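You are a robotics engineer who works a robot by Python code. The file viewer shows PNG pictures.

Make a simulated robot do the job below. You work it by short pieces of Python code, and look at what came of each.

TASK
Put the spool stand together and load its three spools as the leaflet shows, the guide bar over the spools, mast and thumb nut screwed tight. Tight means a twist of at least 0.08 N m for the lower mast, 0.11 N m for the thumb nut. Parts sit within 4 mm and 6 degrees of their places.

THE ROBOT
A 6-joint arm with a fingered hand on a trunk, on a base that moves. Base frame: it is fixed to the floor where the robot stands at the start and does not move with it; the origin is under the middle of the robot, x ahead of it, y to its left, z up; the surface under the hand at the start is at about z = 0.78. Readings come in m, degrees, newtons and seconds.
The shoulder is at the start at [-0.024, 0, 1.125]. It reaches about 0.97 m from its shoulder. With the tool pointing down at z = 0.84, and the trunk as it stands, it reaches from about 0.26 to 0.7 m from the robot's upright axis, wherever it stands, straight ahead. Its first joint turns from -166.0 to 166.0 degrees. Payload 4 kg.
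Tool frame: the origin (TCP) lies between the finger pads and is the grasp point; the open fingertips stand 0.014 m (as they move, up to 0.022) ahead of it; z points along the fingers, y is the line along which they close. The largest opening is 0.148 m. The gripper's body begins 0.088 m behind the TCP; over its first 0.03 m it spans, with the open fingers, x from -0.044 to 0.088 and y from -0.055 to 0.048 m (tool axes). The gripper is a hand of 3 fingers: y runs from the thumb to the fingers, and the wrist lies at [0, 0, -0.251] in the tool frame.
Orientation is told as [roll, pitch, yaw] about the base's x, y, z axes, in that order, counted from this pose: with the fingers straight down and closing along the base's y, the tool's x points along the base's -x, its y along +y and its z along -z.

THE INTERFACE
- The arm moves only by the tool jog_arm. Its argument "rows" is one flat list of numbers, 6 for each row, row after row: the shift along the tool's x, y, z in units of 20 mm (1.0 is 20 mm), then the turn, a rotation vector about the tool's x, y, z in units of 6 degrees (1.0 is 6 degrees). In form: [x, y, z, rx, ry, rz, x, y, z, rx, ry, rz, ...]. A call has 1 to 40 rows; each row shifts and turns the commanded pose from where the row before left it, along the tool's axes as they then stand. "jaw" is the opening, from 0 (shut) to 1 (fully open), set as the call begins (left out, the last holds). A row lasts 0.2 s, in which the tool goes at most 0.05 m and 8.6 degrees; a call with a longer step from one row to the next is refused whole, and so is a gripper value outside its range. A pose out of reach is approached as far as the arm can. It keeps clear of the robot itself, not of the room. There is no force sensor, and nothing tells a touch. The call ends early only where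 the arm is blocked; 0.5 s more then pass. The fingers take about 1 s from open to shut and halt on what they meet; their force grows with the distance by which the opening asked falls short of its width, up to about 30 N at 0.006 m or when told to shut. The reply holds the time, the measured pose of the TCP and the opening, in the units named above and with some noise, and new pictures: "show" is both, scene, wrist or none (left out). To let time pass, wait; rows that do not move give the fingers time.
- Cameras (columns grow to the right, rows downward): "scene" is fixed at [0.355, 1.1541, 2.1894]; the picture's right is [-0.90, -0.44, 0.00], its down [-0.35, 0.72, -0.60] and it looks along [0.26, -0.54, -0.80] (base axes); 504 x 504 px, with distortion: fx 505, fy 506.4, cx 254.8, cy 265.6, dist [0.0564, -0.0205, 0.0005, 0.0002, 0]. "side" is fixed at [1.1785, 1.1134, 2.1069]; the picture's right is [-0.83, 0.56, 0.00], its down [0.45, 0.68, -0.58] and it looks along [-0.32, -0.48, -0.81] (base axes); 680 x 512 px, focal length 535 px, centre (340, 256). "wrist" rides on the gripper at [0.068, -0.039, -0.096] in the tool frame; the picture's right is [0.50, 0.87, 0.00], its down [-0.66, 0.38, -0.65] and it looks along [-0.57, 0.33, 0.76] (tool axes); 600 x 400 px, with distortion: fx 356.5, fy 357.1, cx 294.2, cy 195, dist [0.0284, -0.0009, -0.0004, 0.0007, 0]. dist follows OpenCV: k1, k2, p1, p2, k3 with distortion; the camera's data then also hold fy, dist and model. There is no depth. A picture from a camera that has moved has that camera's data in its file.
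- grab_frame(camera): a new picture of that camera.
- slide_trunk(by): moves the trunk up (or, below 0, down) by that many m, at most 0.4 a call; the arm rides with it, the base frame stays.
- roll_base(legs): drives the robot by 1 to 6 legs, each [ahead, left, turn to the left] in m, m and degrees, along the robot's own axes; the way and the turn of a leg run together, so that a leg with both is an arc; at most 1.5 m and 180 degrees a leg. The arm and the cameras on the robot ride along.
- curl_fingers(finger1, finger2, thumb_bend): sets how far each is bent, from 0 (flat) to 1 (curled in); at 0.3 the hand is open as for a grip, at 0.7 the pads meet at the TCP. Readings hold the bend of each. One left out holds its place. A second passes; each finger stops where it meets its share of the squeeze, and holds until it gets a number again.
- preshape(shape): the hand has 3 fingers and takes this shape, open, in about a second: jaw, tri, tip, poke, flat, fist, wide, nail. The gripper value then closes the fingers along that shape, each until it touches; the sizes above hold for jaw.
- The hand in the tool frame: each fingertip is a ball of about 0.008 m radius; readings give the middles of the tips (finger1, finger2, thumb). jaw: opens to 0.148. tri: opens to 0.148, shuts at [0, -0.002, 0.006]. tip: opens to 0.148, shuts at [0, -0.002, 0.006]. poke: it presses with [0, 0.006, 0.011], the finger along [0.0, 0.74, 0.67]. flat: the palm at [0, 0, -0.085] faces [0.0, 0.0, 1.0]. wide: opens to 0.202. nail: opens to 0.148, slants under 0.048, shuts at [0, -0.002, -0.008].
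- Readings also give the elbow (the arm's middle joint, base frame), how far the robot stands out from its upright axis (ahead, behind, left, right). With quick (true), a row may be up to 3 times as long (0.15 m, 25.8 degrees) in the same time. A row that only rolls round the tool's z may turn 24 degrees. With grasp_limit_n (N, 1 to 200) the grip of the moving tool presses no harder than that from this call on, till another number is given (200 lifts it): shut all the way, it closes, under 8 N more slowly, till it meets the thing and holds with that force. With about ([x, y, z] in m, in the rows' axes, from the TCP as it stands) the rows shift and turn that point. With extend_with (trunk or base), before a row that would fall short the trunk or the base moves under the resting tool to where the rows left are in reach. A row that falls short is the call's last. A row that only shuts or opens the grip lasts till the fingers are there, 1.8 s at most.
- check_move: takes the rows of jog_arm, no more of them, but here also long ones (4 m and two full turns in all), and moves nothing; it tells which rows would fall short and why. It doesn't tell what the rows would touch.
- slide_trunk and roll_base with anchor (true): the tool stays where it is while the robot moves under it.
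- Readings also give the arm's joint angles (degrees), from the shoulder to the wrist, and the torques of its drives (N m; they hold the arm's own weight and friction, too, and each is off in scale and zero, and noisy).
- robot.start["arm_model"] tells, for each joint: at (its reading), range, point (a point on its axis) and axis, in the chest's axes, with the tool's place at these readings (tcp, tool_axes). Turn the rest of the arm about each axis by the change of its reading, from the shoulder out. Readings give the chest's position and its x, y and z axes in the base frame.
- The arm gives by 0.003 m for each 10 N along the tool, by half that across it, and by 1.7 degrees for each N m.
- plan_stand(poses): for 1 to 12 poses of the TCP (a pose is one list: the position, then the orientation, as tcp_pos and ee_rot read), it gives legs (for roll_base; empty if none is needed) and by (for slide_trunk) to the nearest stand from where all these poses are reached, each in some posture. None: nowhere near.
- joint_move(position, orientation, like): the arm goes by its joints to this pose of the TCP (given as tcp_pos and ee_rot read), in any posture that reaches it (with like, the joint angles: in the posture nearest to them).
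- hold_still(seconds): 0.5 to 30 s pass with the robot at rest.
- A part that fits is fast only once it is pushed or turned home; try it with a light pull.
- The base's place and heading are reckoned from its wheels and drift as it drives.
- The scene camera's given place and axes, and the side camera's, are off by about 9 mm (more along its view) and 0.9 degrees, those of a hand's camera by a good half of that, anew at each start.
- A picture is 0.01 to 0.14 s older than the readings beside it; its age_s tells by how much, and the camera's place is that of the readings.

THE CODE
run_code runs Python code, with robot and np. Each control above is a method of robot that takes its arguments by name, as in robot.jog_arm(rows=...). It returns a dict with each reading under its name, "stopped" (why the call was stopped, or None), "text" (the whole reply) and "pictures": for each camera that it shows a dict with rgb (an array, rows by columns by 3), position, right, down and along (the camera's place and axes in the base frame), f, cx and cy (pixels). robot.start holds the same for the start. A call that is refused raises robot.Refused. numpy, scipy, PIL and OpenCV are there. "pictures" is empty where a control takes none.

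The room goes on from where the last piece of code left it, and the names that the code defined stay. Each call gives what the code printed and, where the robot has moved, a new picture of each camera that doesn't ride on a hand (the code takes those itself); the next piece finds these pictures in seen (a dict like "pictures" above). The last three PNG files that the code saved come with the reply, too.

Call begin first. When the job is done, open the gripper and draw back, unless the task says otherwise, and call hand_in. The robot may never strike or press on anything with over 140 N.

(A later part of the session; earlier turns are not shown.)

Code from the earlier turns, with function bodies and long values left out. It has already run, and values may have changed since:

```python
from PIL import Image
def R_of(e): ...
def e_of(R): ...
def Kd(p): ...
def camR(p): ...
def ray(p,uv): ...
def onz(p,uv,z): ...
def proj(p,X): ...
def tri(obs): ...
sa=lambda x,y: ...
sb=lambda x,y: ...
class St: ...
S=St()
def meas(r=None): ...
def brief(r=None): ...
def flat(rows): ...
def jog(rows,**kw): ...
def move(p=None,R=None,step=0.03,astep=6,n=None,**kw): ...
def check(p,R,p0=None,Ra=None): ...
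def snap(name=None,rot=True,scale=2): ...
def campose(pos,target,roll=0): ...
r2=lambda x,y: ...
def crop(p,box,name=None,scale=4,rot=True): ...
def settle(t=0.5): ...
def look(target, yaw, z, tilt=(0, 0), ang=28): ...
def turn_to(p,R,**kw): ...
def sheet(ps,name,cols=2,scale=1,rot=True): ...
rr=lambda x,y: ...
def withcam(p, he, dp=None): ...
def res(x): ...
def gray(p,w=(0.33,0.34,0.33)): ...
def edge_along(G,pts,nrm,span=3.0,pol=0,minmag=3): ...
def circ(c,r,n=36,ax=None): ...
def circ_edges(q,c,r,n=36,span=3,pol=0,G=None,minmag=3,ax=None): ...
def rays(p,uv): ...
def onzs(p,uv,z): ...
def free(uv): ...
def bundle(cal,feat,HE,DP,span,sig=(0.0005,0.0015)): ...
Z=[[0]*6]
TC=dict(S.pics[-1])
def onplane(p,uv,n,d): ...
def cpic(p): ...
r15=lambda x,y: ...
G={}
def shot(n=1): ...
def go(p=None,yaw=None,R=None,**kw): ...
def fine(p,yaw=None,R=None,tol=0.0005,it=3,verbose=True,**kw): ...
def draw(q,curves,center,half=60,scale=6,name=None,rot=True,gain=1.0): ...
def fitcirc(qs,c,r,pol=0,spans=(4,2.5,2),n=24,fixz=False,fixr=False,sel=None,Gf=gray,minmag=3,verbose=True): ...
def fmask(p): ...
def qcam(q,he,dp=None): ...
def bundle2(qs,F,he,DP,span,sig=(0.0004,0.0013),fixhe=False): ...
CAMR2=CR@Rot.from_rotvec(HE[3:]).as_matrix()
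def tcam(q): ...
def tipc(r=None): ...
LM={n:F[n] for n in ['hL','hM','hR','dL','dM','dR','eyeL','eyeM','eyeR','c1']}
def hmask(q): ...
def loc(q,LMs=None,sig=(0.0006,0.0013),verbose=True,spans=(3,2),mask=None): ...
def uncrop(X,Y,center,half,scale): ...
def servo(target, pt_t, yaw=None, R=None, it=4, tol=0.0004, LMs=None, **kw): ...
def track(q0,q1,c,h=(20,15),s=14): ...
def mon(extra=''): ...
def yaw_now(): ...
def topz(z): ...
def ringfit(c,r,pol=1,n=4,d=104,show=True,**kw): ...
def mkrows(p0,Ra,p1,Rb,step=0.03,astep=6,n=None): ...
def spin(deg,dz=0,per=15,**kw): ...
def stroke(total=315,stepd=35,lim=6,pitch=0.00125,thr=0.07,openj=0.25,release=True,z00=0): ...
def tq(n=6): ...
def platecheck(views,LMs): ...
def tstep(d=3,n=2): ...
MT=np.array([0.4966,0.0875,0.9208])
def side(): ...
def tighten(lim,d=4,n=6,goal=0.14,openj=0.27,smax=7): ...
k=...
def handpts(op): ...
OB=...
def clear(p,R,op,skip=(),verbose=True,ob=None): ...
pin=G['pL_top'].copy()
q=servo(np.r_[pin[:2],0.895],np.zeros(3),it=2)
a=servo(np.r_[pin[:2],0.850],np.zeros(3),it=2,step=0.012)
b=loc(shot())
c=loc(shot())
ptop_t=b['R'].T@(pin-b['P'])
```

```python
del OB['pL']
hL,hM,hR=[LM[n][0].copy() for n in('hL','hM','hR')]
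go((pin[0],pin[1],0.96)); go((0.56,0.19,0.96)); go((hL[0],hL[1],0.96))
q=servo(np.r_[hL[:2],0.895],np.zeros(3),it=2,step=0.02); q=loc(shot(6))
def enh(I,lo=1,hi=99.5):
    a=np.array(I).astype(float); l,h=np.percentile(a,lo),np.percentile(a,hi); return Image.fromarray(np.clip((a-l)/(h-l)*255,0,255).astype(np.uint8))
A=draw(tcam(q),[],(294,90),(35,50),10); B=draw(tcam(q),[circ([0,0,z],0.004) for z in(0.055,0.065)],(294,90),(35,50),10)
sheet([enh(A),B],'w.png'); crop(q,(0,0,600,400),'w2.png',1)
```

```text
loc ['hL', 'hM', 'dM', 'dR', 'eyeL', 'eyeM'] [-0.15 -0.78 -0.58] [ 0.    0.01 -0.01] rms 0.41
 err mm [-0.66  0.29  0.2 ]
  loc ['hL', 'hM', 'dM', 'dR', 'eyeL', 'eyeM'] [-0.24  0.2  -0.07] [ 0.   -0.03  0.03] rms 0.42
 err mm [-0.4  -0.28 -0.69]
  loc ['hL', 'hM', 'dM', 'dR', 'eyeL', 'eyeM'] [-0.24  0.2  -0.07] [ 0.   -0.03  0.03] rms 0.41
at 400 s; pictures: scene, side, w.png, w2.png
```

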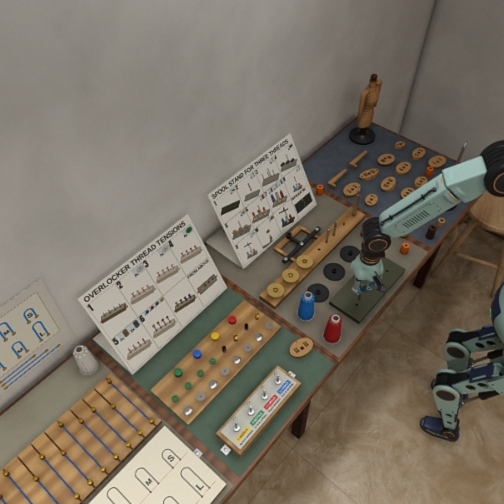

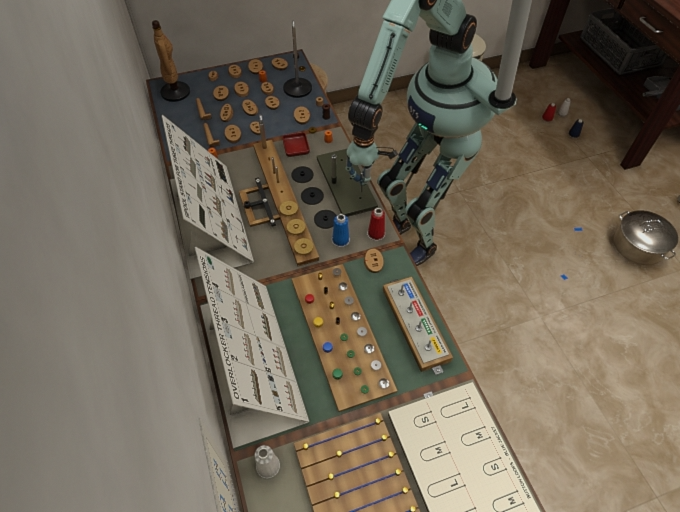

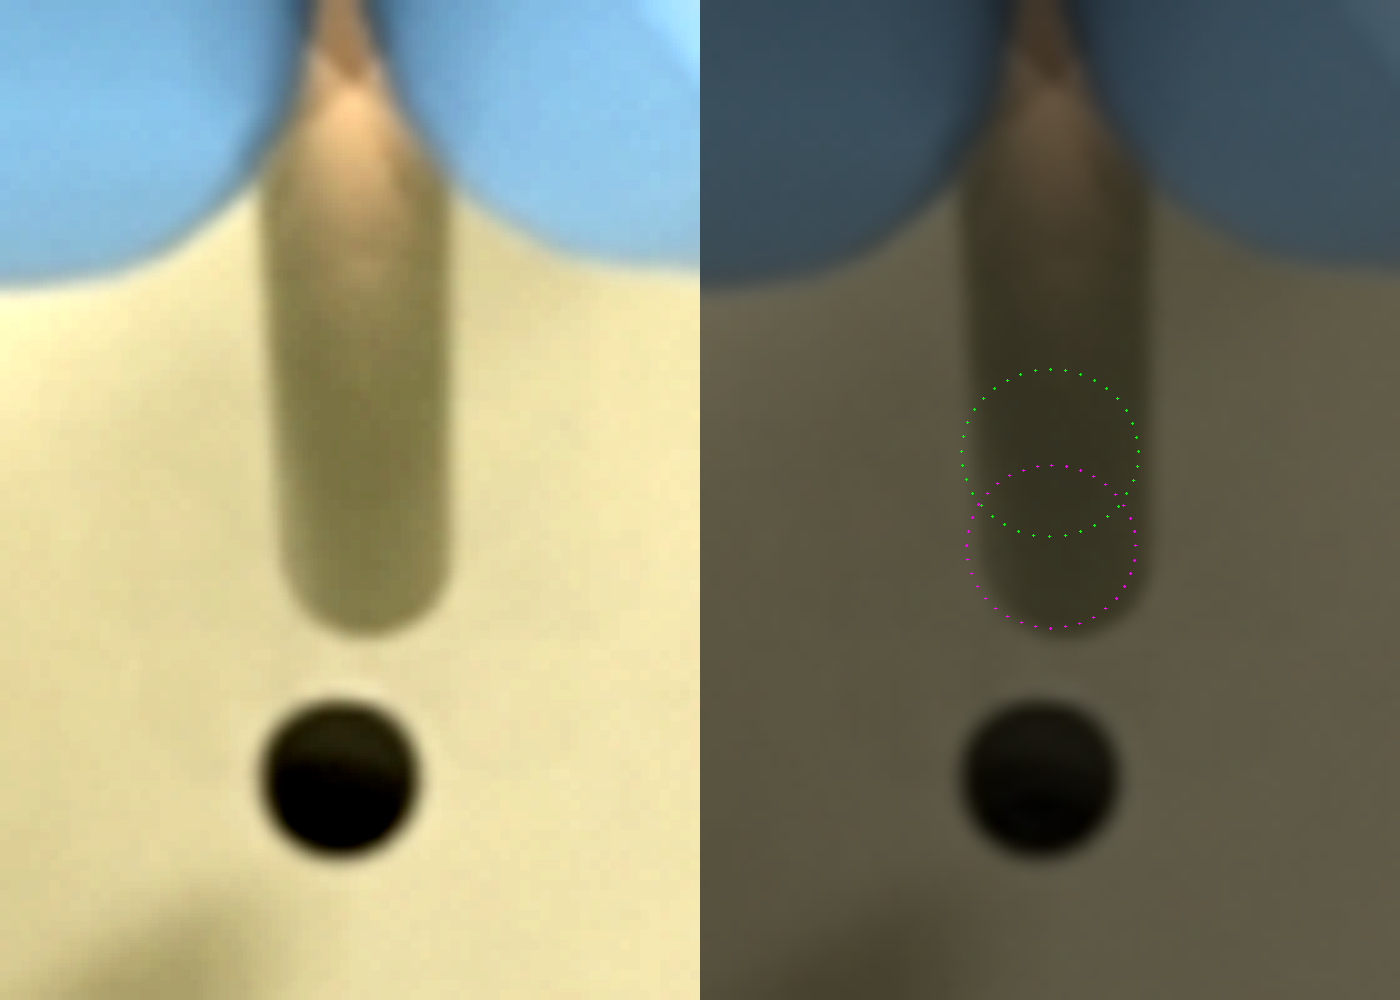

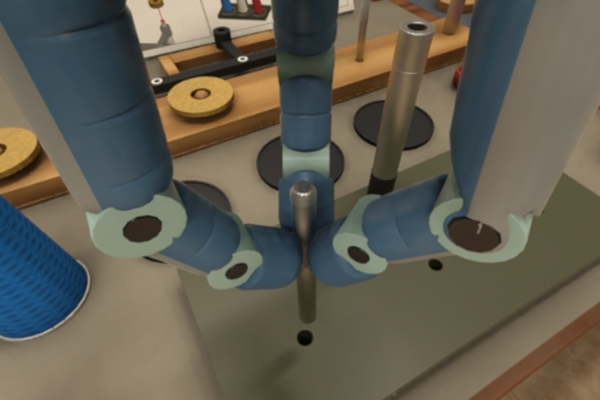

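```python
def lowerarc(q,C,x):
    d=C[:,:2]-x[:2]; v=np.array(q['position'][:2])-x[:2]; v/=np.linalg.norm(v); return (d@v)/np.linalg.norm(d,axis=1)>-0.15
def fittip(q,z,r=0.004,c0=(0,0),pol=0,spans=(6,4,2.5),minmag=1.5):
    return fitcirc([tcam(q)],np.array([c0[0],c0[1],z]),r,pol=pol,spans=spans,n=36,fixz=True,fixr=True,sel=lowerarc,minmag=minmag)[:3]
tip_t=fittip(q,0.0655,pol=1)
q=servo(hL+[0,0,0.004],tip_t,step=0.008,tol=0.0003,it=5); q=loc(shot(3)); tip2=fittip(q,0.0655,c0=tip_t[:2],spans=(2,))
ref=q; bot_t=tip_t; tc=proj(TC,ptop_t)[0]; bc=proj(TC,tip_t)[0]
def mon(extra='',h=(12,10)):
    settle(); q=loc(shot(),verbose=False); b=q['P']+q['R']@bot_t
    print(extra,'cmdz',round(S.p[2]+S.off[2],4),'bot',b.round(4),'tq',[S.last['joint torques'][i] for i in(0,1,3,5)],'top',track(ref,q,tc,h),'op',S.last['opening'])
    return q
ims=[q]
for i in range(4):
    move(S.p-[0,0,0.002]); ims.append(mon())
    if S.last['joint torques'][3]>-4.6: break
sheet([enh(draw(q,[circ(hL,0.0043)],(294,90),(25,40),6)) for q in ims],'w.png',cols=5)
```

```text
circle [-0.0002 -0.0008  0.0655  0.004 ] rms px 0.08 n 19
  loc ['dM', 'dR', 'eyeL', 'eyeM'] [ 0.02 -0.36 -0.07] [0.02 0.03 0.  ] rms 0.51
 err mm [ 0.56 -1.39  1.02]
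  loc ['dM', 'dR', 'eyeL', 'eyeM'] [ 0.16 -0.21 -1.08] [0.04 0.04 0.  ] rms 0.49
 err mm [-1.17 -0.26  0.66]
  loc ['hR', 'dM', 'dR', 'eyeL', 'eyeM'] [-0.44 -0.07 -0.41] [0.03 0.06 0.  ] rms 0.56
 err mm [ 0.74  0.61 -0.61]
  loc ['dM', 'dR', 'eyeL', 'eyeM'] [-0.15 -0.17 -0.24] [0.04 0.04 0.01] rms 0.49
 err mm [0.72 0.62 0.31]
  loc ['hL', 'dM', 'dR', 'eyeM'] [-0.36 -0.73 -0.32] [0.03 0.03 0.03] rms 0.51
 err mm [-0.2   0.18  0.18]
  loc ['hL', 'dM', 'dR', 'eyeM'] [-0.35 -0.73 -0.33] [0.03 0.03 0.03] rms 0.51
  circle [ 0.0006 -0.0012  0.0655  0.004 ] rms px 0.21 n 18
 cmdz 0.8679 bot [0.4644 0.1904 0.8022] tq [-0.65, -22.22, -5.49, -0.02] top (array([ 0.1, -0. ]), 1.0) op 0.004
 cmdz 0.8659 bot [0.4638 0.1918 0.8003] tq [-0.64, -22.08, -5.53, 0.0] top (array([-0.5,  0.9]), 0.98) op 0.0036
 cmdz 0.8639 bot [0.4636 0.1917 0.7985] tq [-0.55, -22.37, -5.43, 0.0] top (array([-1. ,  1.1]), 0.98) op 0.0036
 cmdz 0.8619 bot [0.4638 0.1915 0.7957] tq [-0.61, -21.69, -5.01, 0.01] top (array([-1.9,  1.5]), 0.95) op 0.0036
at 410 s; pictures: scene, side, w.png
```

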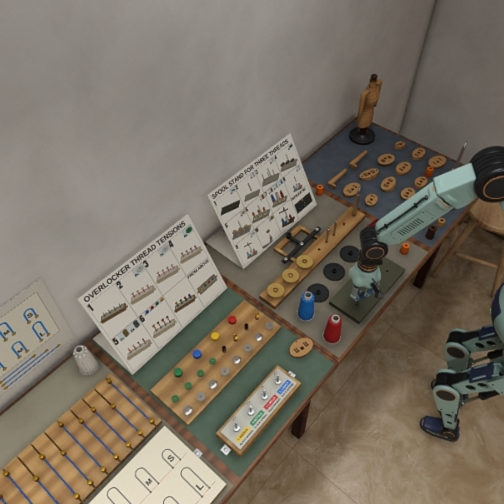

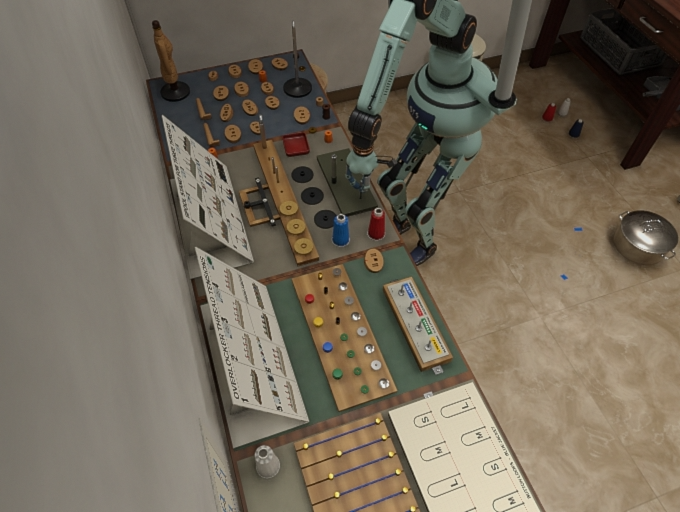

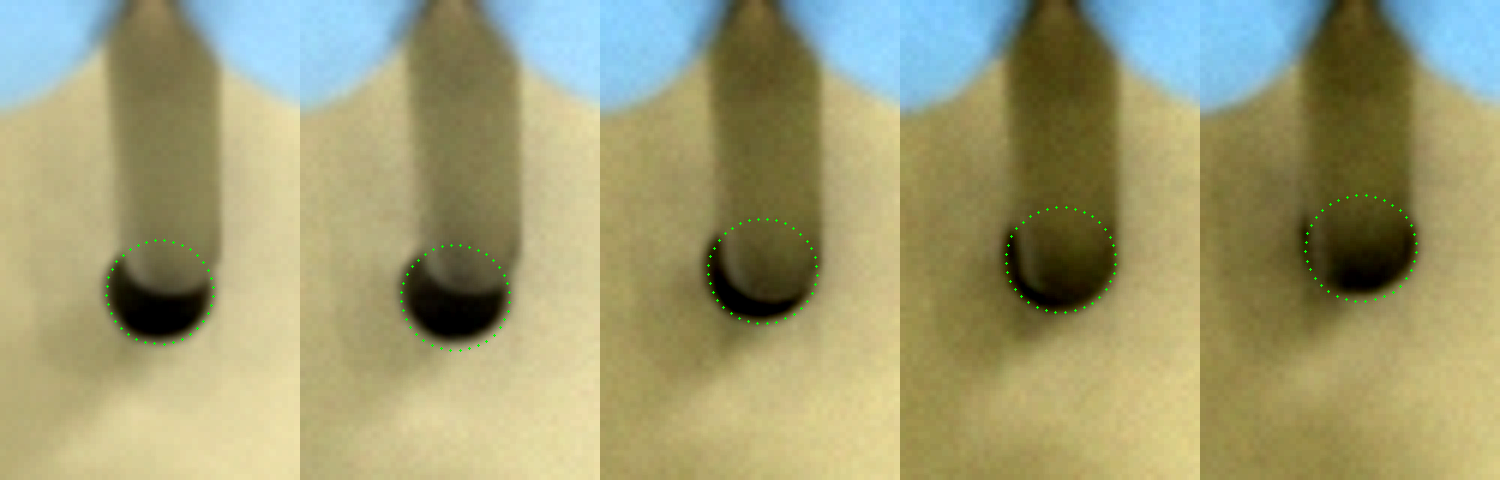

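```python
ims=[]
for i in range(9):
    move(S.p-[0,0,0.002]); q=mon(); ims.append(q)
    if S.last['joint torques'][3]>-1.0 or track(ref,q,tc,(12,10))[0][1]>8: break
sheet([draw(q,[circ(hL,0.0043)],(294,130),(35,110),3,gain=1.4) for q in ims],'w.png',cols=9)
```

```text
cmdz 0.8599 bot [0.4636 0.1916 0.7946] tq [-0.49, -20.76, -4.65, 0.01] top (array([-1.9,  1.8]), 0.97) op 0.0036
 cmdz 0.8579 bot [0.4636 0.1916 0.7924] tq [-0.54, -20.94, -4.83, 0.01] top (array([-1.9,  1.6]), 0.96) op 0.0036
 cmdz 0.8559 bot [0.4638 0.1912 0.7903] tq [-0.54, -19.82, -4.5, -0.03] top (array([-2.1,  3.2]), 0.98) op 0.0045
 cmdz 0.8539 bot [0.4631 0.1912 0.7897] tq [-0.43, -19.04, -3.98, -0.01] top (array([-2.7,  4.1]), 0.97) op 0.0046
 cmdz 0.8519 bot [0.464  0.1912 0.7888] tq [-0.39, -17.93, -3.54, -0.02] top (array([-0.8,  5.1]), 0.97) op 0.0048
 cmdz 0.8499 bot [0.4643 0.1912 0.7865] tq [-0.42, -18.44, -3.75, -0.03] top (array([-0.1,  5.2]), 0.96) op 0.0049
 cmdz 0.8479 bot [0.4644 0.1911 0.7847] tq [-0.42, -18.3, -3.82, -0.04] top (array([-0. ,  5.6]), 0.96) op 0.0049
 cmdz 0.8459 bot [0.4646 0.1913 0.7842] tq [-0.33, -17.94, -3.55, -0.1] top (array([0.3, 6.2]), 0.97) op 0.0049
 cmdz 0.8439 bot [0.4644 0.1908 0.7828] tq [-0.38, -15.79, -2.65, -0.03] top (array([-0.1,  8.8]), 0.97) op 0.0048
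at 419 s; pictures: scene, side, w.png
```

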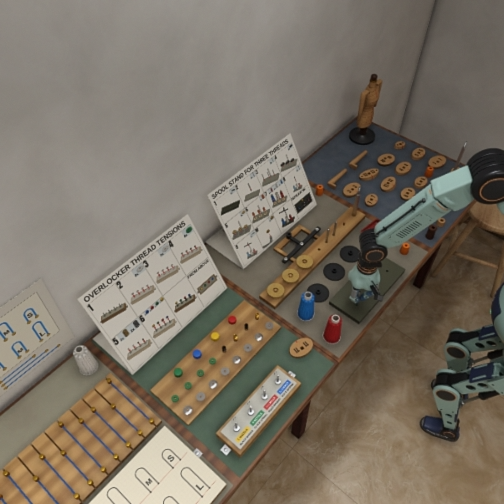

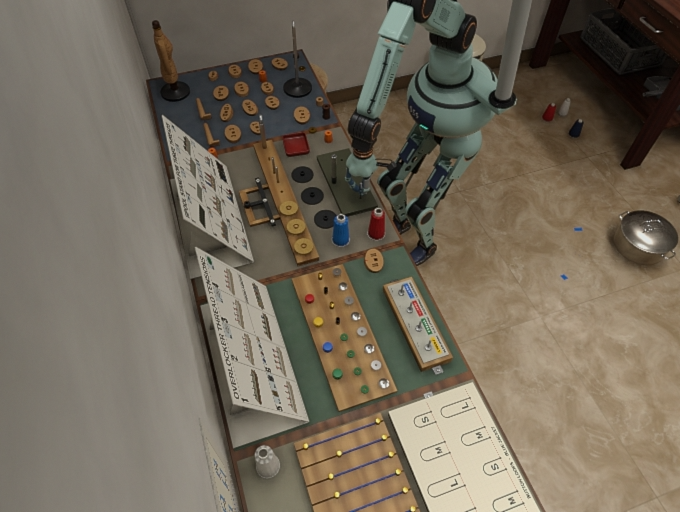

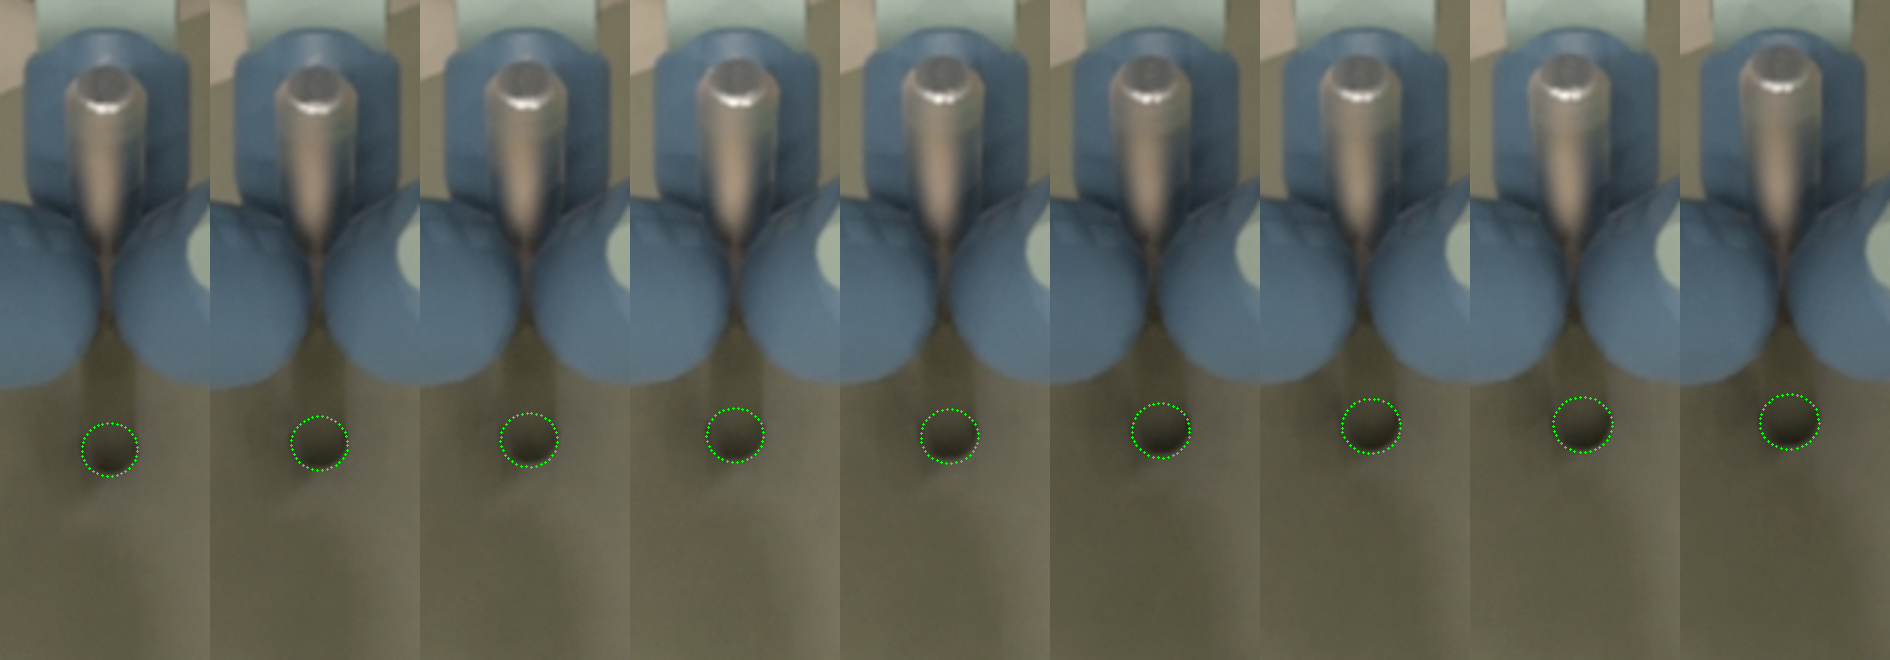

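```python
def pintop(q,xy,z0=0.871):
    x=fitcirc([q],np.r_[xy,z0],0.003,pol=0,spans=(3,2),fixr=True,verbose=False); return x
for i in range(2):
    move(S.p-[0,0,0.002]); q=mon()
move(S.p+[0,0,0.005]); q=mon()
jog(Z*3,jaw=0.17); settle(); q=loc(shot()); 
draw(q,[circ(hL,0.0043),circ(np.r_[hL[:2],0.870],0.004)],(294,150),(45,110),4,'w.png',gain=1.4); brief()
```

```text
cmdz 0.8419 bot [0.4645 0.1914 0.781 ] tq [-0.16, -15.81, -2.98, -0.13] top (array([-1. , 13.2]), 0.95) op 0.0051
 cmdz 0.8399 bot [0.4644 0.1919 0.7793] tq [-0.74, -15.86, -2.78, -0.11] top (array([ -2.1, -13.4]), 0.41) op 0.0055
 cmdz 0.8449 bot [0.4642 0.1915 0.7805] tq [-0.56, -20.15, -4.43, -0.05] top (array([-3.2, 14. ]), 0.91) op 0.0051
  loc ['dL', 'dM', 'dR', 'eyeL', 'eyeM'] [-0.25  0.29 -0.66] [-0.03  0.01  0.1 ] rms 0.64
t 423.3 p [0.4641, 0.1912, 0.8443] e [0.0, -0.1, -74.8] op 0.025 q [-21.6, 39.2, 0.0, 98.7, -5.1, 35.2, 10.4] stop None
at 423 s; pictures: scene, side, w.png
```

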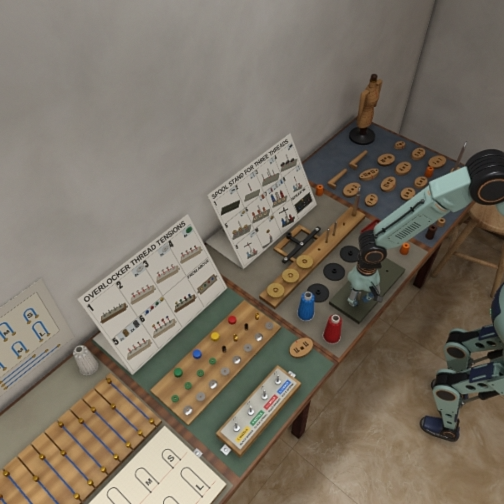

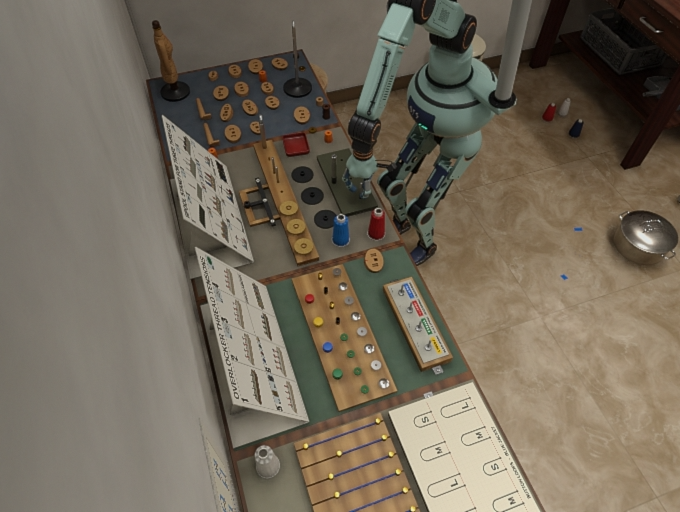

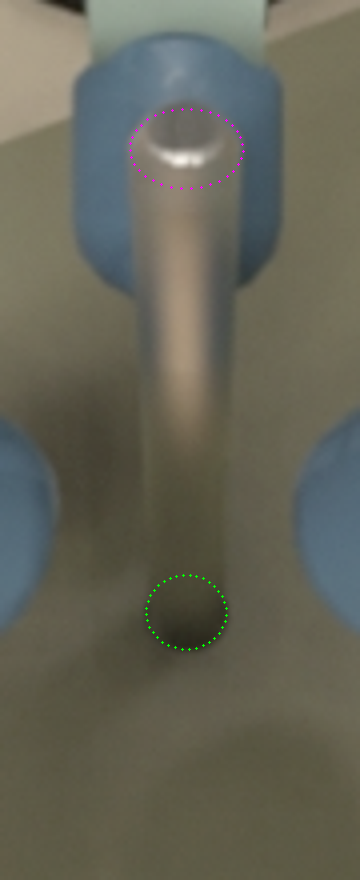

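```python
q_before=q
def press(xy,ztouch,fmax=22,step=0.002,n=9,lever=None):
    go(np.r_[xy,ztouch+0.015],step=0.015); jog(Z*3,jaw=0,grasp_limit_n=200)
    go(np.r_[xy,ztouch+0.003],step=0.006); settle(); t0=S.last['joint torques'][1]; lever=np.linalg.norm(np.array(xy)-S.last['chest position'][:2])-0.03
    out=[]
    for i in range(n):
        move(S.p-[0,0,step]); f=(S.last['joint torques'][1]-t0)/lever; out.append((round(S.p[2]+S.off[2],4),S.last['tcp_pos'][2],round(f,1),round(np.mean([t[2] for t in S.last['fingertips']]),4)))
        if f>fmax: break
    print(out); go(np.r_[xy,ztouch+0.015],step=0.01)
P_before=S.p.copy()
press(hL[:2],0.885)
jog(Z*2,jaw=0.17); move(P_before,step=0.012); settle(); q=loc(shot())
sheet([draw(k,[circ(hL,0.0043),circ(np.r_[hL[:2],0.870],0.004)],(294,150),(45,110),4,gain=1.4) for k in(q_before,q)],'w.png')
```

```text
[(np.float64(0.8861), 0.8873, np.float64(0.7), np.float64(0.0061)), (np.float64(0.8841), 0.8844, np.float64(1.2), np.float64(0.0059)), (np.float64(0.8821), 0.8842, np.float64(5.6), np.float64(0.006)), (np.float64(0.8801), 0.8837, np.float64(9.4), np.float64(0.006)), (np.float64(0.8781), 0.8836, np.float64(12.8), np.float64(0.0063)), (np.float64(0.8761), 0.8834, np.float64(18.8), np.float64(0.0061)), (np.float64(0.8741), 0.8833, np.float64(20.7), np.float64(0.0061)), (np.float64(0.8721), 0.883, np.float64(26.8), np.float64(0.0061))]
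  loc ['dL', 'dM', 'dR', 'eyeL', 'eyeM'] [-0.4   0.3  -0.61] [ 0.   -0.02  0.02] rms 0.61
at 436 s; pictures: scene, side, w.png
```

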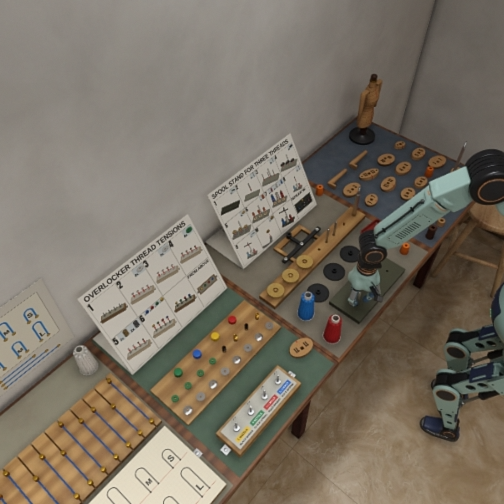

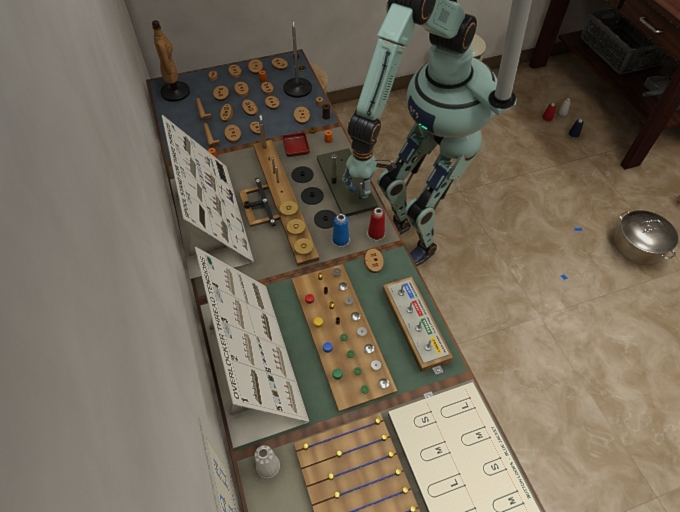

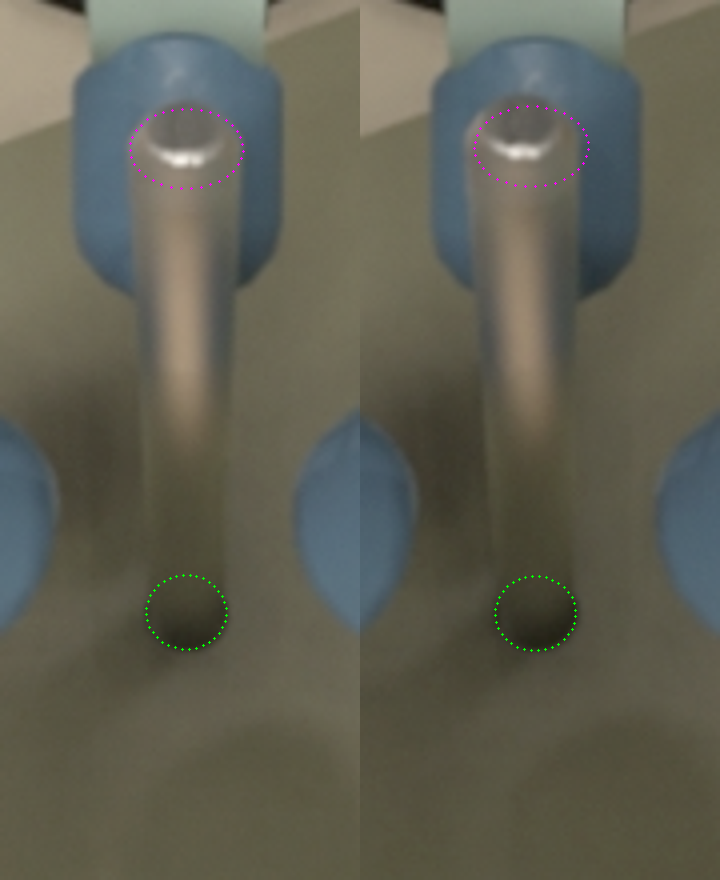

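```python
LM.pop('hL'); OB['pinL']=(hL[:2],.004,.004,.8,.872)
def getpin(name):
    pin=G[name+'_top'].copy(); OB.pop(name)
    go((pin[0],pin[1],0.97),-75,jaw=0.17); clear(np.r_[pin[:2],0.85],-75,0.025)
    go(np.r_[pin[:2],0.90]); a=servo(np.r_[pin[:2],0.850],np.zeros(3),it=3,step=0.012,tol=0.0005)
    jog(Z*5,jaw=0,grasp_limit_n=6); settle(); b=loc(shot()); print(S.last['opening'],S.last['fingertips'])
    move(S.p+[0,0,0.01],step=0.003); move(S.p+[0,0,0.03],step=0.005); settle(); c=shot()
    pt=b['R'].T@(pin-b['P']); print('top_t',pt)
    go((pin[0],pin[1],1.0))
    return pt,[draw(tcam(q),[circ(pt,0.004),circ(pt+[0,0,0.085],0.004)],(294,130),(40,120),3) for q in (a,b,c)]
go((hL[0],hL[1],0.98),step=0.02)
ptop_t,ims=getpin('pM')
go((hM[0],hM[1],1.02),-105); clear(np.r_[hM[:2],0.84],-105,0.025)
q=servo(np.r_[hM[:2],0.895],np.zeros(3),it=1,step=0.02); q=loc(shot(4))
tip_t=fittip(q,ptop_t[2]+0.085,pol=1)
ims.append(draw(tcam(q),[circ(ptop_t,0.004),circ(tip_t,0.004)],(294,130),(40,120),3,gain=1.4)); sheet(ims,'w.png',cols=4)
```

```text
clear mm {'pR': 25}
  no landmarks
 err mm [-0.47 -0.16  0.48]
  no landmarks
0.004 [[0.009, 0.0056, 0.0064], [-0.0087, 0.0041, 0.0062], [0.0001, -0.0087, 0.006]]
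top_t [-0.      0.0005 -0.0189]
  clear mm {'mast': 9}
  loc ['hM', 'dM', 'dR', 'c1'] [-0.33 -0.46 -0.35] [ 0.01  0.15 -0.02] rms 0.44
 err mm [ 0.44 -0.5  -1.19]
  loc ['hM', 'dM', 'dR', 'c1'] [-0.34 -0.46 -0.35] [ 0.    0.15 -0.02] rms 0.44
  circle [-0.0002  0.0027  0.0661  0.004 ] rms px 0.11 n 20
at 455 s; pictures: scene, side, w.png
```

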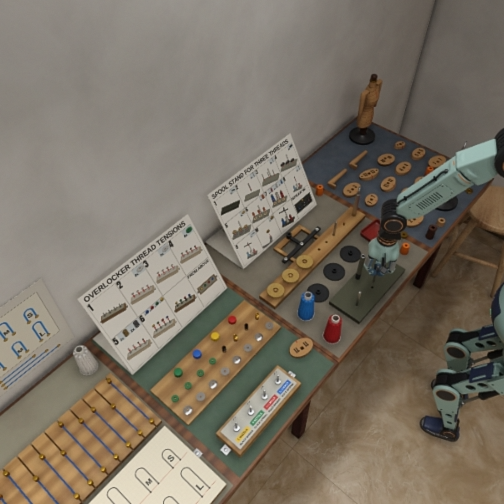

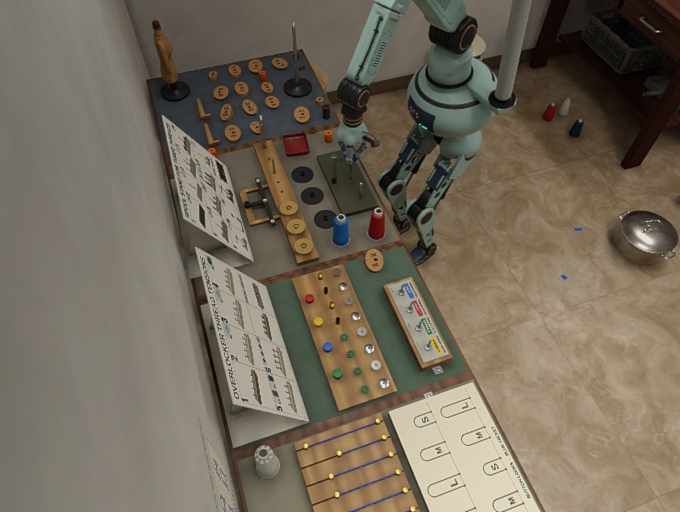

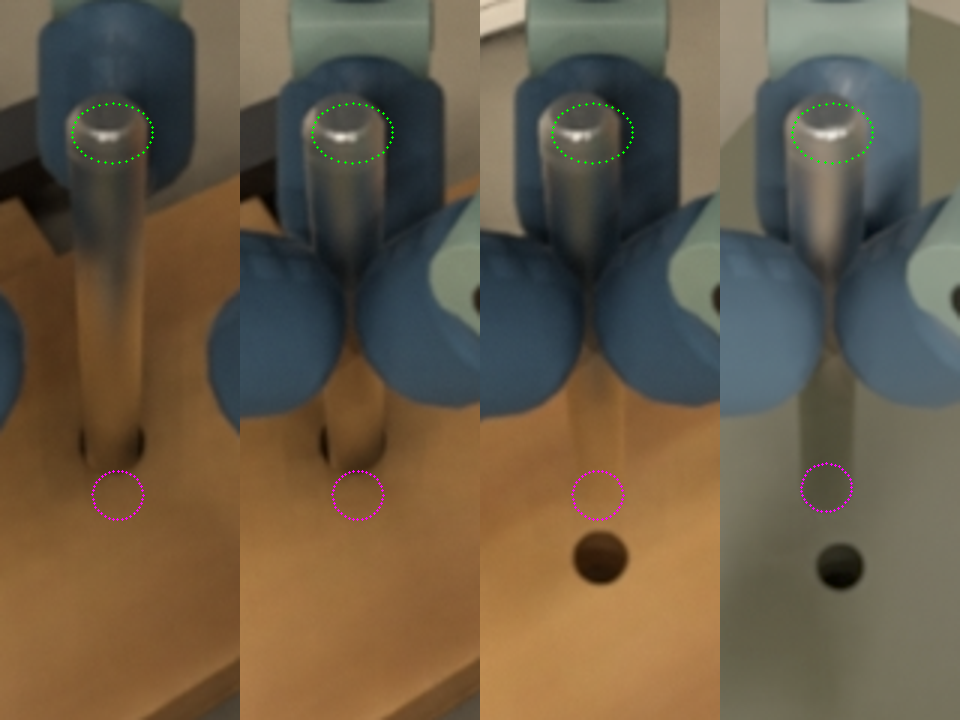

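```python
def align(hole,r,tipfn,gap,it=5,tol=0.0003,pol=1,sel=lowerarc,n=1):
    tip=tipfn(None); go(hole+[0,0,gap]-S.R@tip,step=0.008)
    for i in range(it):
        settle(); q=shot(n); tip=tipfn(q)
        h=fitcirc([q],hole,r,pol=pol,spans=(4,2.5,2),fixz=True,fixr=True,sel=sel,n=36,verbose=False)[:3]
        e=q['P']+q['R']@tip-h-[0,0,gap]; print(' hole seen',((h-hole)*1000).round(1),'tip',(tip*1000).round(1),'err',(e*1000).round(2))
        if np.abs(e[:2]).max()<tol and abs(e[2])<0.001: break
        if i<it-1: S.off=S.off+e*0.7; move(S.p-e*0.7)
    return q,tip,h
def tipfn(q):
    global tip_t
    if q is not None: tip_t=fitcirc([tcam(q)],tip_t,0.004,pol=1,spans=(3,2),n=36,fixz=True,fixr=True,sel=lowerarc,minmag=1.2,verbose=False)[:3]
    return tip_t
def insertpin(h):
    global ref,bot_t,tc
    q,tip,hs=align(h,0.0041,tipfn,0.018,n=2); ims=[enh(draw(q,[circ(hs,0.0041),q['P']+circ(tip,0.004)@q['R'].T],(294,90),(25,40),6))]
    ref=q; bot_t=tip; tc=proj(TC,ptop_t)[0]
    move(S.p-[0,0,0.014],step=0.004); q=mon(); ims.append(enh(draw(q,[],(294,90),(25,40),6))); t0=S.last['joint torques'][3]
    for i in range(4):
        move(S.p-[0,0,0.002]); q=mon(); ims.append(enh(draw(q,[],(294,90),(25,40),6)))
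        if S.last['joint torques'][3]>t0+1.3: break
    sheet(ims,'w.png',cols=6)
insertpin(hM)
```

```text
hole seen [0.1 0.  0. ] tip [-0.3  2.8 66.1] err [-0.57 -0.75 -0.57]
 hole seen [ 0.8 -0.3  0. ] tip [-0.3  2.7 66.1] err [ 0.4  -0.38  0.11]
 hole seen [ 0.4 -1.2  0. ] tip [-0.3  2.7 66.1] err [-0.14  0.63  0.12]
 hole seen [0.1 0.4 0. ] tip [-1.4  2.1 66.1] err [-1.87 -0.62  0.3 ]
 hole seen [ 0.8 -0.4  0. ] tip [-1.5  2.2 66.1] err [0.03 0.1  0.04]
 cmdz 0.8705 bot [0.44   0.1028 0.8039] tq [-0.13, -20.43, -4.87, -0.04] top (array([-0.4, -0.3]), 0.97) op 0.0035
 cmdz 0.8685 bot [0.4392 0.1022 0.8014] tq [-0.26, -20.19, -4.94, -0.03] top (array([-0.4, -0.3]), 0.97) op 0.0035
 cmdz 0.8665 bot [0.4392 0.1021 0.7992] tq [-0.22, -20.34, -4.93, -0.02] top (array([-3. ,  2.5]), 0.95) op 0.0035
 cmdz 0.8645 bot [0.4393 0.102  0.7984] tq [-0.26, -18.7, -4.3, -0.08] top (array([-2. ,  3.9]), 0.98) op 0.0035
 cmdz 0.8625 bot [0.4404 0.1022 0.7977] tq [-0.2, -16.83, -3.61, -0.15] top (array([-0.8,  5.6]), 0.95) op 0.004
at 465 s; pictures: scene, side, w.png
```

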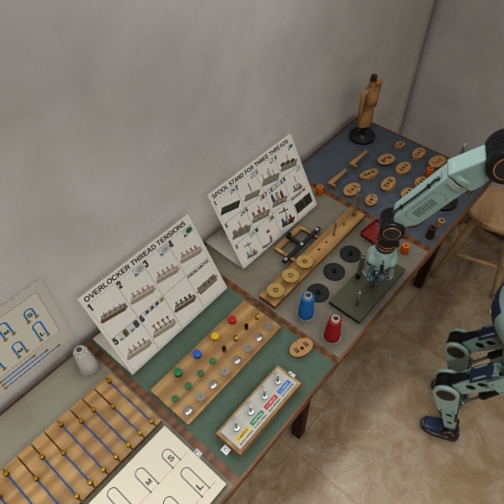

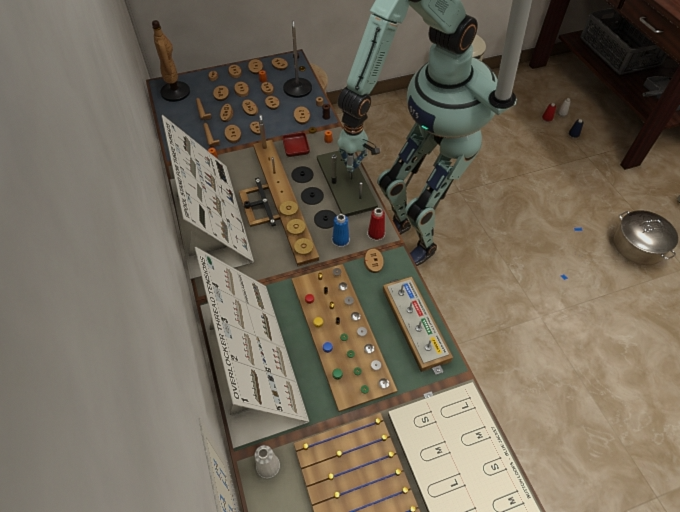

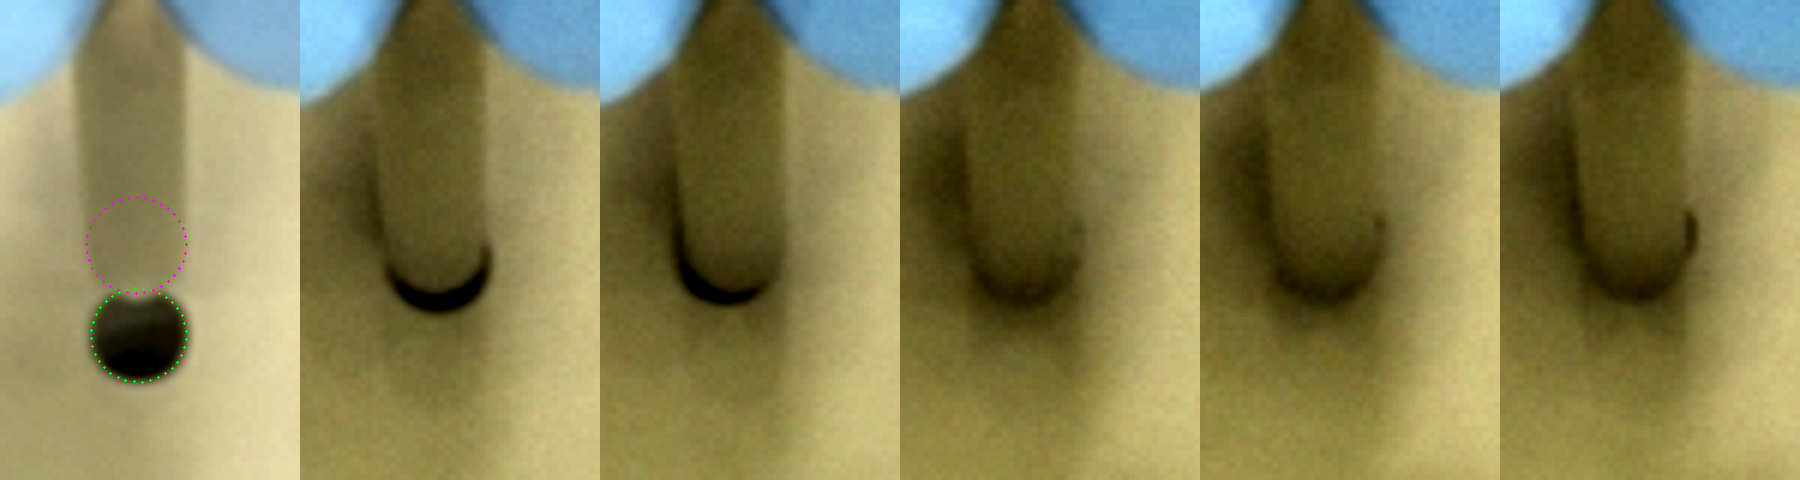

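```python
ims=[]
move(S.p+[0,0,0.002]); q=mon()
d=S.R@np.r_[bot_t[:2],0]; d[2]=0; print(d)
move(S.p+d/2); q=mon(); ims.append(enh(draw(q,[],(294,130),(35,110),3)))
move(S.p+d/2); bot_t=np.array([0,0,bot_t[2]]); q=mon(); ims.append(enh(draw(q,[],(294,130),(35,110),3)))
for i in range(4):
    move(S.p-[0,0,0.002]); q=mon(); ims.append(enh(draw(q,[],(294,130),(35,110),3)))
    if S.last['joint torques'][3]>-3.0: break
sheet(ims,'w.png',cols=6)
```

```text
cmdz 0.8645 bot [0.4399 0.1021 0.7981] tq [-0.12, -18.42, -4.4, -0.03] top (array([-0.9,  3.3]), 0.97) op 0.0036
[ 0.0017 -0.002   0.    ]
 cmdz 0.8645 bot [0.4406 0.1002 0.7985] tq [-0.06, -18.86, -4.27, -0.05] top (array([-0.4,  5.5]), 0.93) op 0.0036
 cmdz 0.8645 bot [0.4395 0.1011 0.798 ] tq [-0.04, -18.85, -4.3, -0.04] top (array([-0.1,  6.8]), 0.97) op 0.0036
 cmdz 0.8625 bot [0.4393 0.1018 0.7976] tq [-0.13, -16.9, -3.55, -0.08] top (array([-0.1,  7.5]), 0.93) op 0.0038
 cmdz 0.8605 bot [0.4395 0.1014 0.7967] tq [-0.32, -14.94, -2.77, -0.12] top (array([ 0.3, 10.4]), 0.95) op 0.0039
at 470 s; pictures: scene, side, w.png
```

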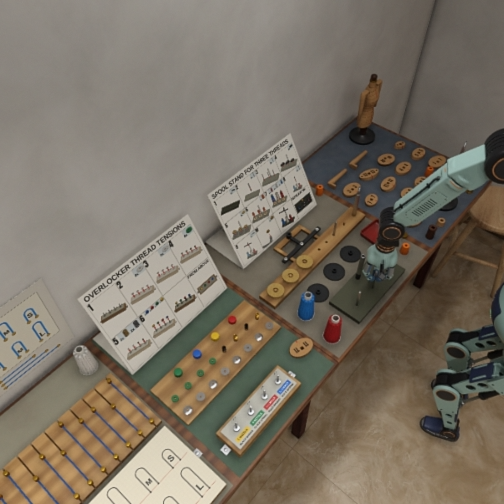

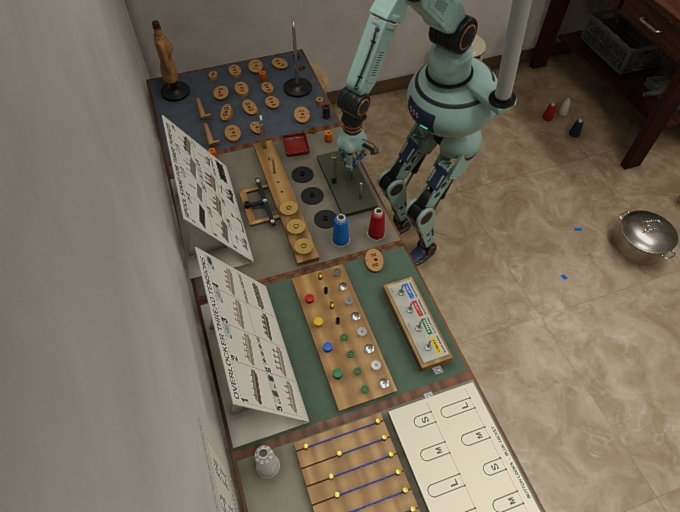

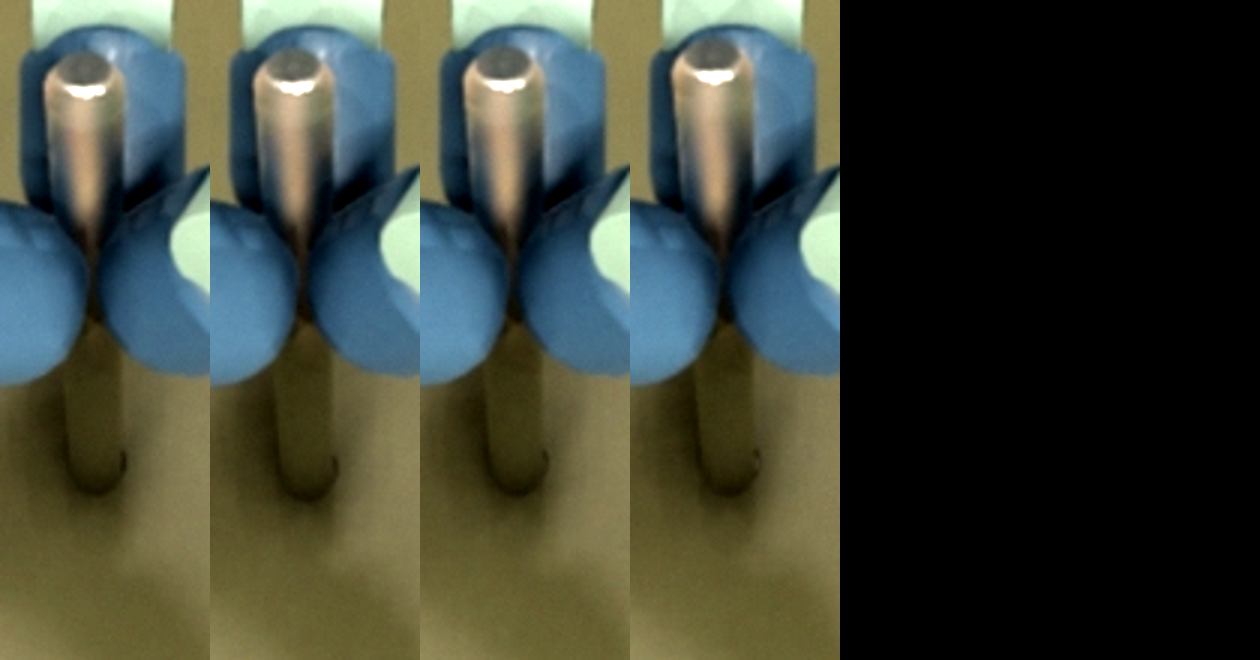

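```python
move(S.p+[0,0,0.008],step=0.003); q=mon(); a=q
move(S.p+[0,0,0.016],step=0.005); settle(); q=shot(4)
print(track(ref,q,tc,(12,10)))
sl=track(ref,q,tc,(12,10))[0][1]/2.35*0.001; print('slip',sl)
tip_t=fittip(q,0.0661-sl,pol=1)
h=fitcirc([q],hM,0.0041,pol=1,spans=(4,2.5,2),fixz=True,n=36)
sheet([enh(draw(k,[circ(h[:3],h[3]),k['P']+circ(tip_t,0.004)@k['R'].T],(294,130),(35,110),4)) for k in(a,q)],'w.png')
```

```text
cmdz 0.8685 bot [0.4396 0.1011 0.801 ] tq [-0.18, -20.15, -5.05, -0.04] top (array([1.2, 3.4]), 0.96) op 0.0037
(array([1. , 4.1]), 0.97)
slip 0.0017446808510638296
  circle [0.0005 0.0004 0.0644 0.004 ] rms px 0.46 n 16
  circle [0.4398 0.1019 0.8002 0.0042] rms px 0.29 n 36
at 473 s; pictures: scene, side, w.png
```

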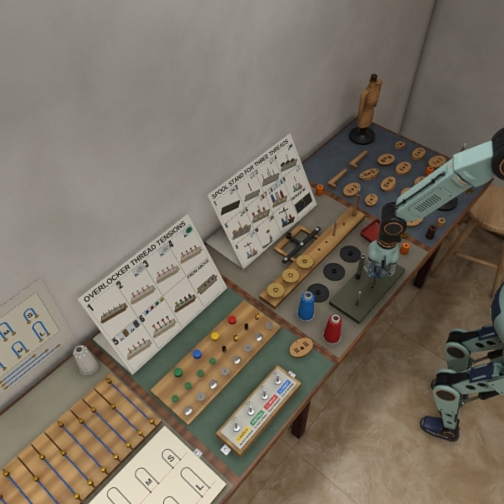

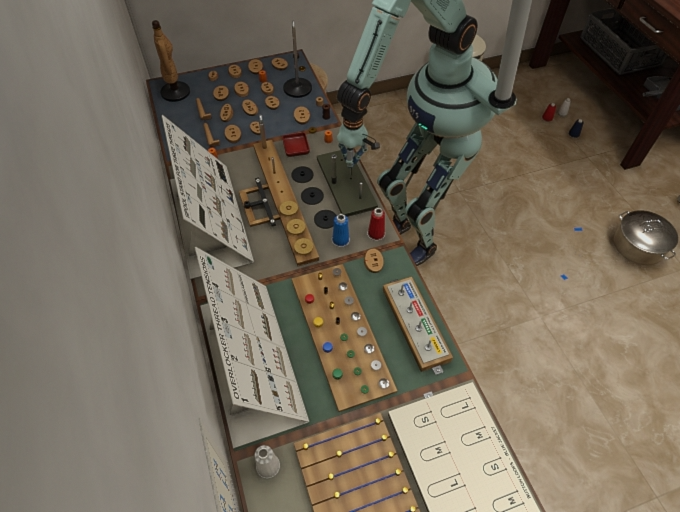

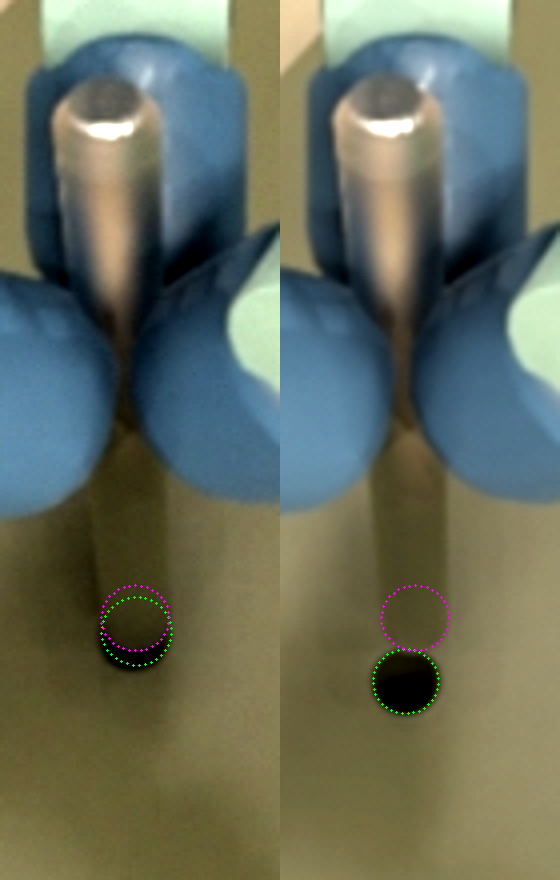

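```python
def j2force(t0): return (S.last['joint torques'][1]-t0)/(np.linalg.norm(S.p[:2]-S.last['chest position'][:2])-0.03)
def viewdir():
    v=(S.R@CAMR2)[:,2].copy(); v[2]=0; return v/np.linalg.norm(v)
def tap(hole,bias=0.0003,gap=0.005,depth=0.005,fl=2.8):
    # hole: lower arc seen under the tip; the tip's place is taken from the last clear view
    for i in range(4):
        settle(); q=shot(2)
        def sel(q,C,x):
            d=C[:,:2]-x[:2]; v=np.array(q['position'][:2])-x[:2]; v/=np.linalg.norm(v); return (d@v)/np.linalg.norm(d,axis=1)>0.15
        h=fitcirc([q],hole,0.0042,pol=1,spans=(3,2,1.5),fixz=True,fixr=True,sel=sel,n=36,verbose=False)[:3]
        e=q['P']+q['R']@tip_t-h-[0,0,gap]-viewdir()*bias; print('  err',(e*1000).round(2))
        if np.abs(e[:2]).max()<0.0003 and abs(e[2])<0.001: break
        if i<3: S.off=S.off+e*0.6; move(S.p-e*0.6)
    ims=[enh(draw(q,[circ(h,0.0042),q['P']+circ(tip_t,0.004)@q['R'].T],(294,90),(25,40),6))]
    t0=S.last['joint torques'][1]; n=int(round((gap+depth)/0.002)); ok=True
    for i in range(n):
        move(S.p-[0,0,0.002]); settle(); q=shot(); f=j2force(t0); print('  z',round((q['P']+q['R']@tip_t)[2],4),'f',round(f,1),track(ref,q,tc,(12,10))[0]); ims.append(enh(draw(q,[],(294,90),(25,40),6)))
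        if f>fl: ok=False;break
    sheet(ims,'w.png',cols=6); return ok
q,tip,hs=align(hM,0.0041,tipfn,0.022,it=2,n=2); ref=q
move(S.p-[0,0,0.017],step=0.005); ok=tap(hM); print(ok)
```

```text
hole seen [ 0.4 -0.6  0. ] tip [ 0.4  0.4 64.4] err [-0.6   0.76 -1.06]
 hole seen [ 0.4 -0.2  0. ] tip [ 0.6  0.3 64.4] err [ 1.03 -0.13  0.14]
  err [ 0.9   0.05 -0.33]
  err [ 0.05 -0.05  0.31]
  z 0.8035 f 0.0 [-0.9  2.7]
  z 0.801 f -0.8 [-0.9  2.7]
  z 0.8005 f -0.3 [-0.8  2.9]
  z 0.7991 f 5.1 [-1.9  4.3]
False
at 482 s; pictures: scene, side, w.png
```

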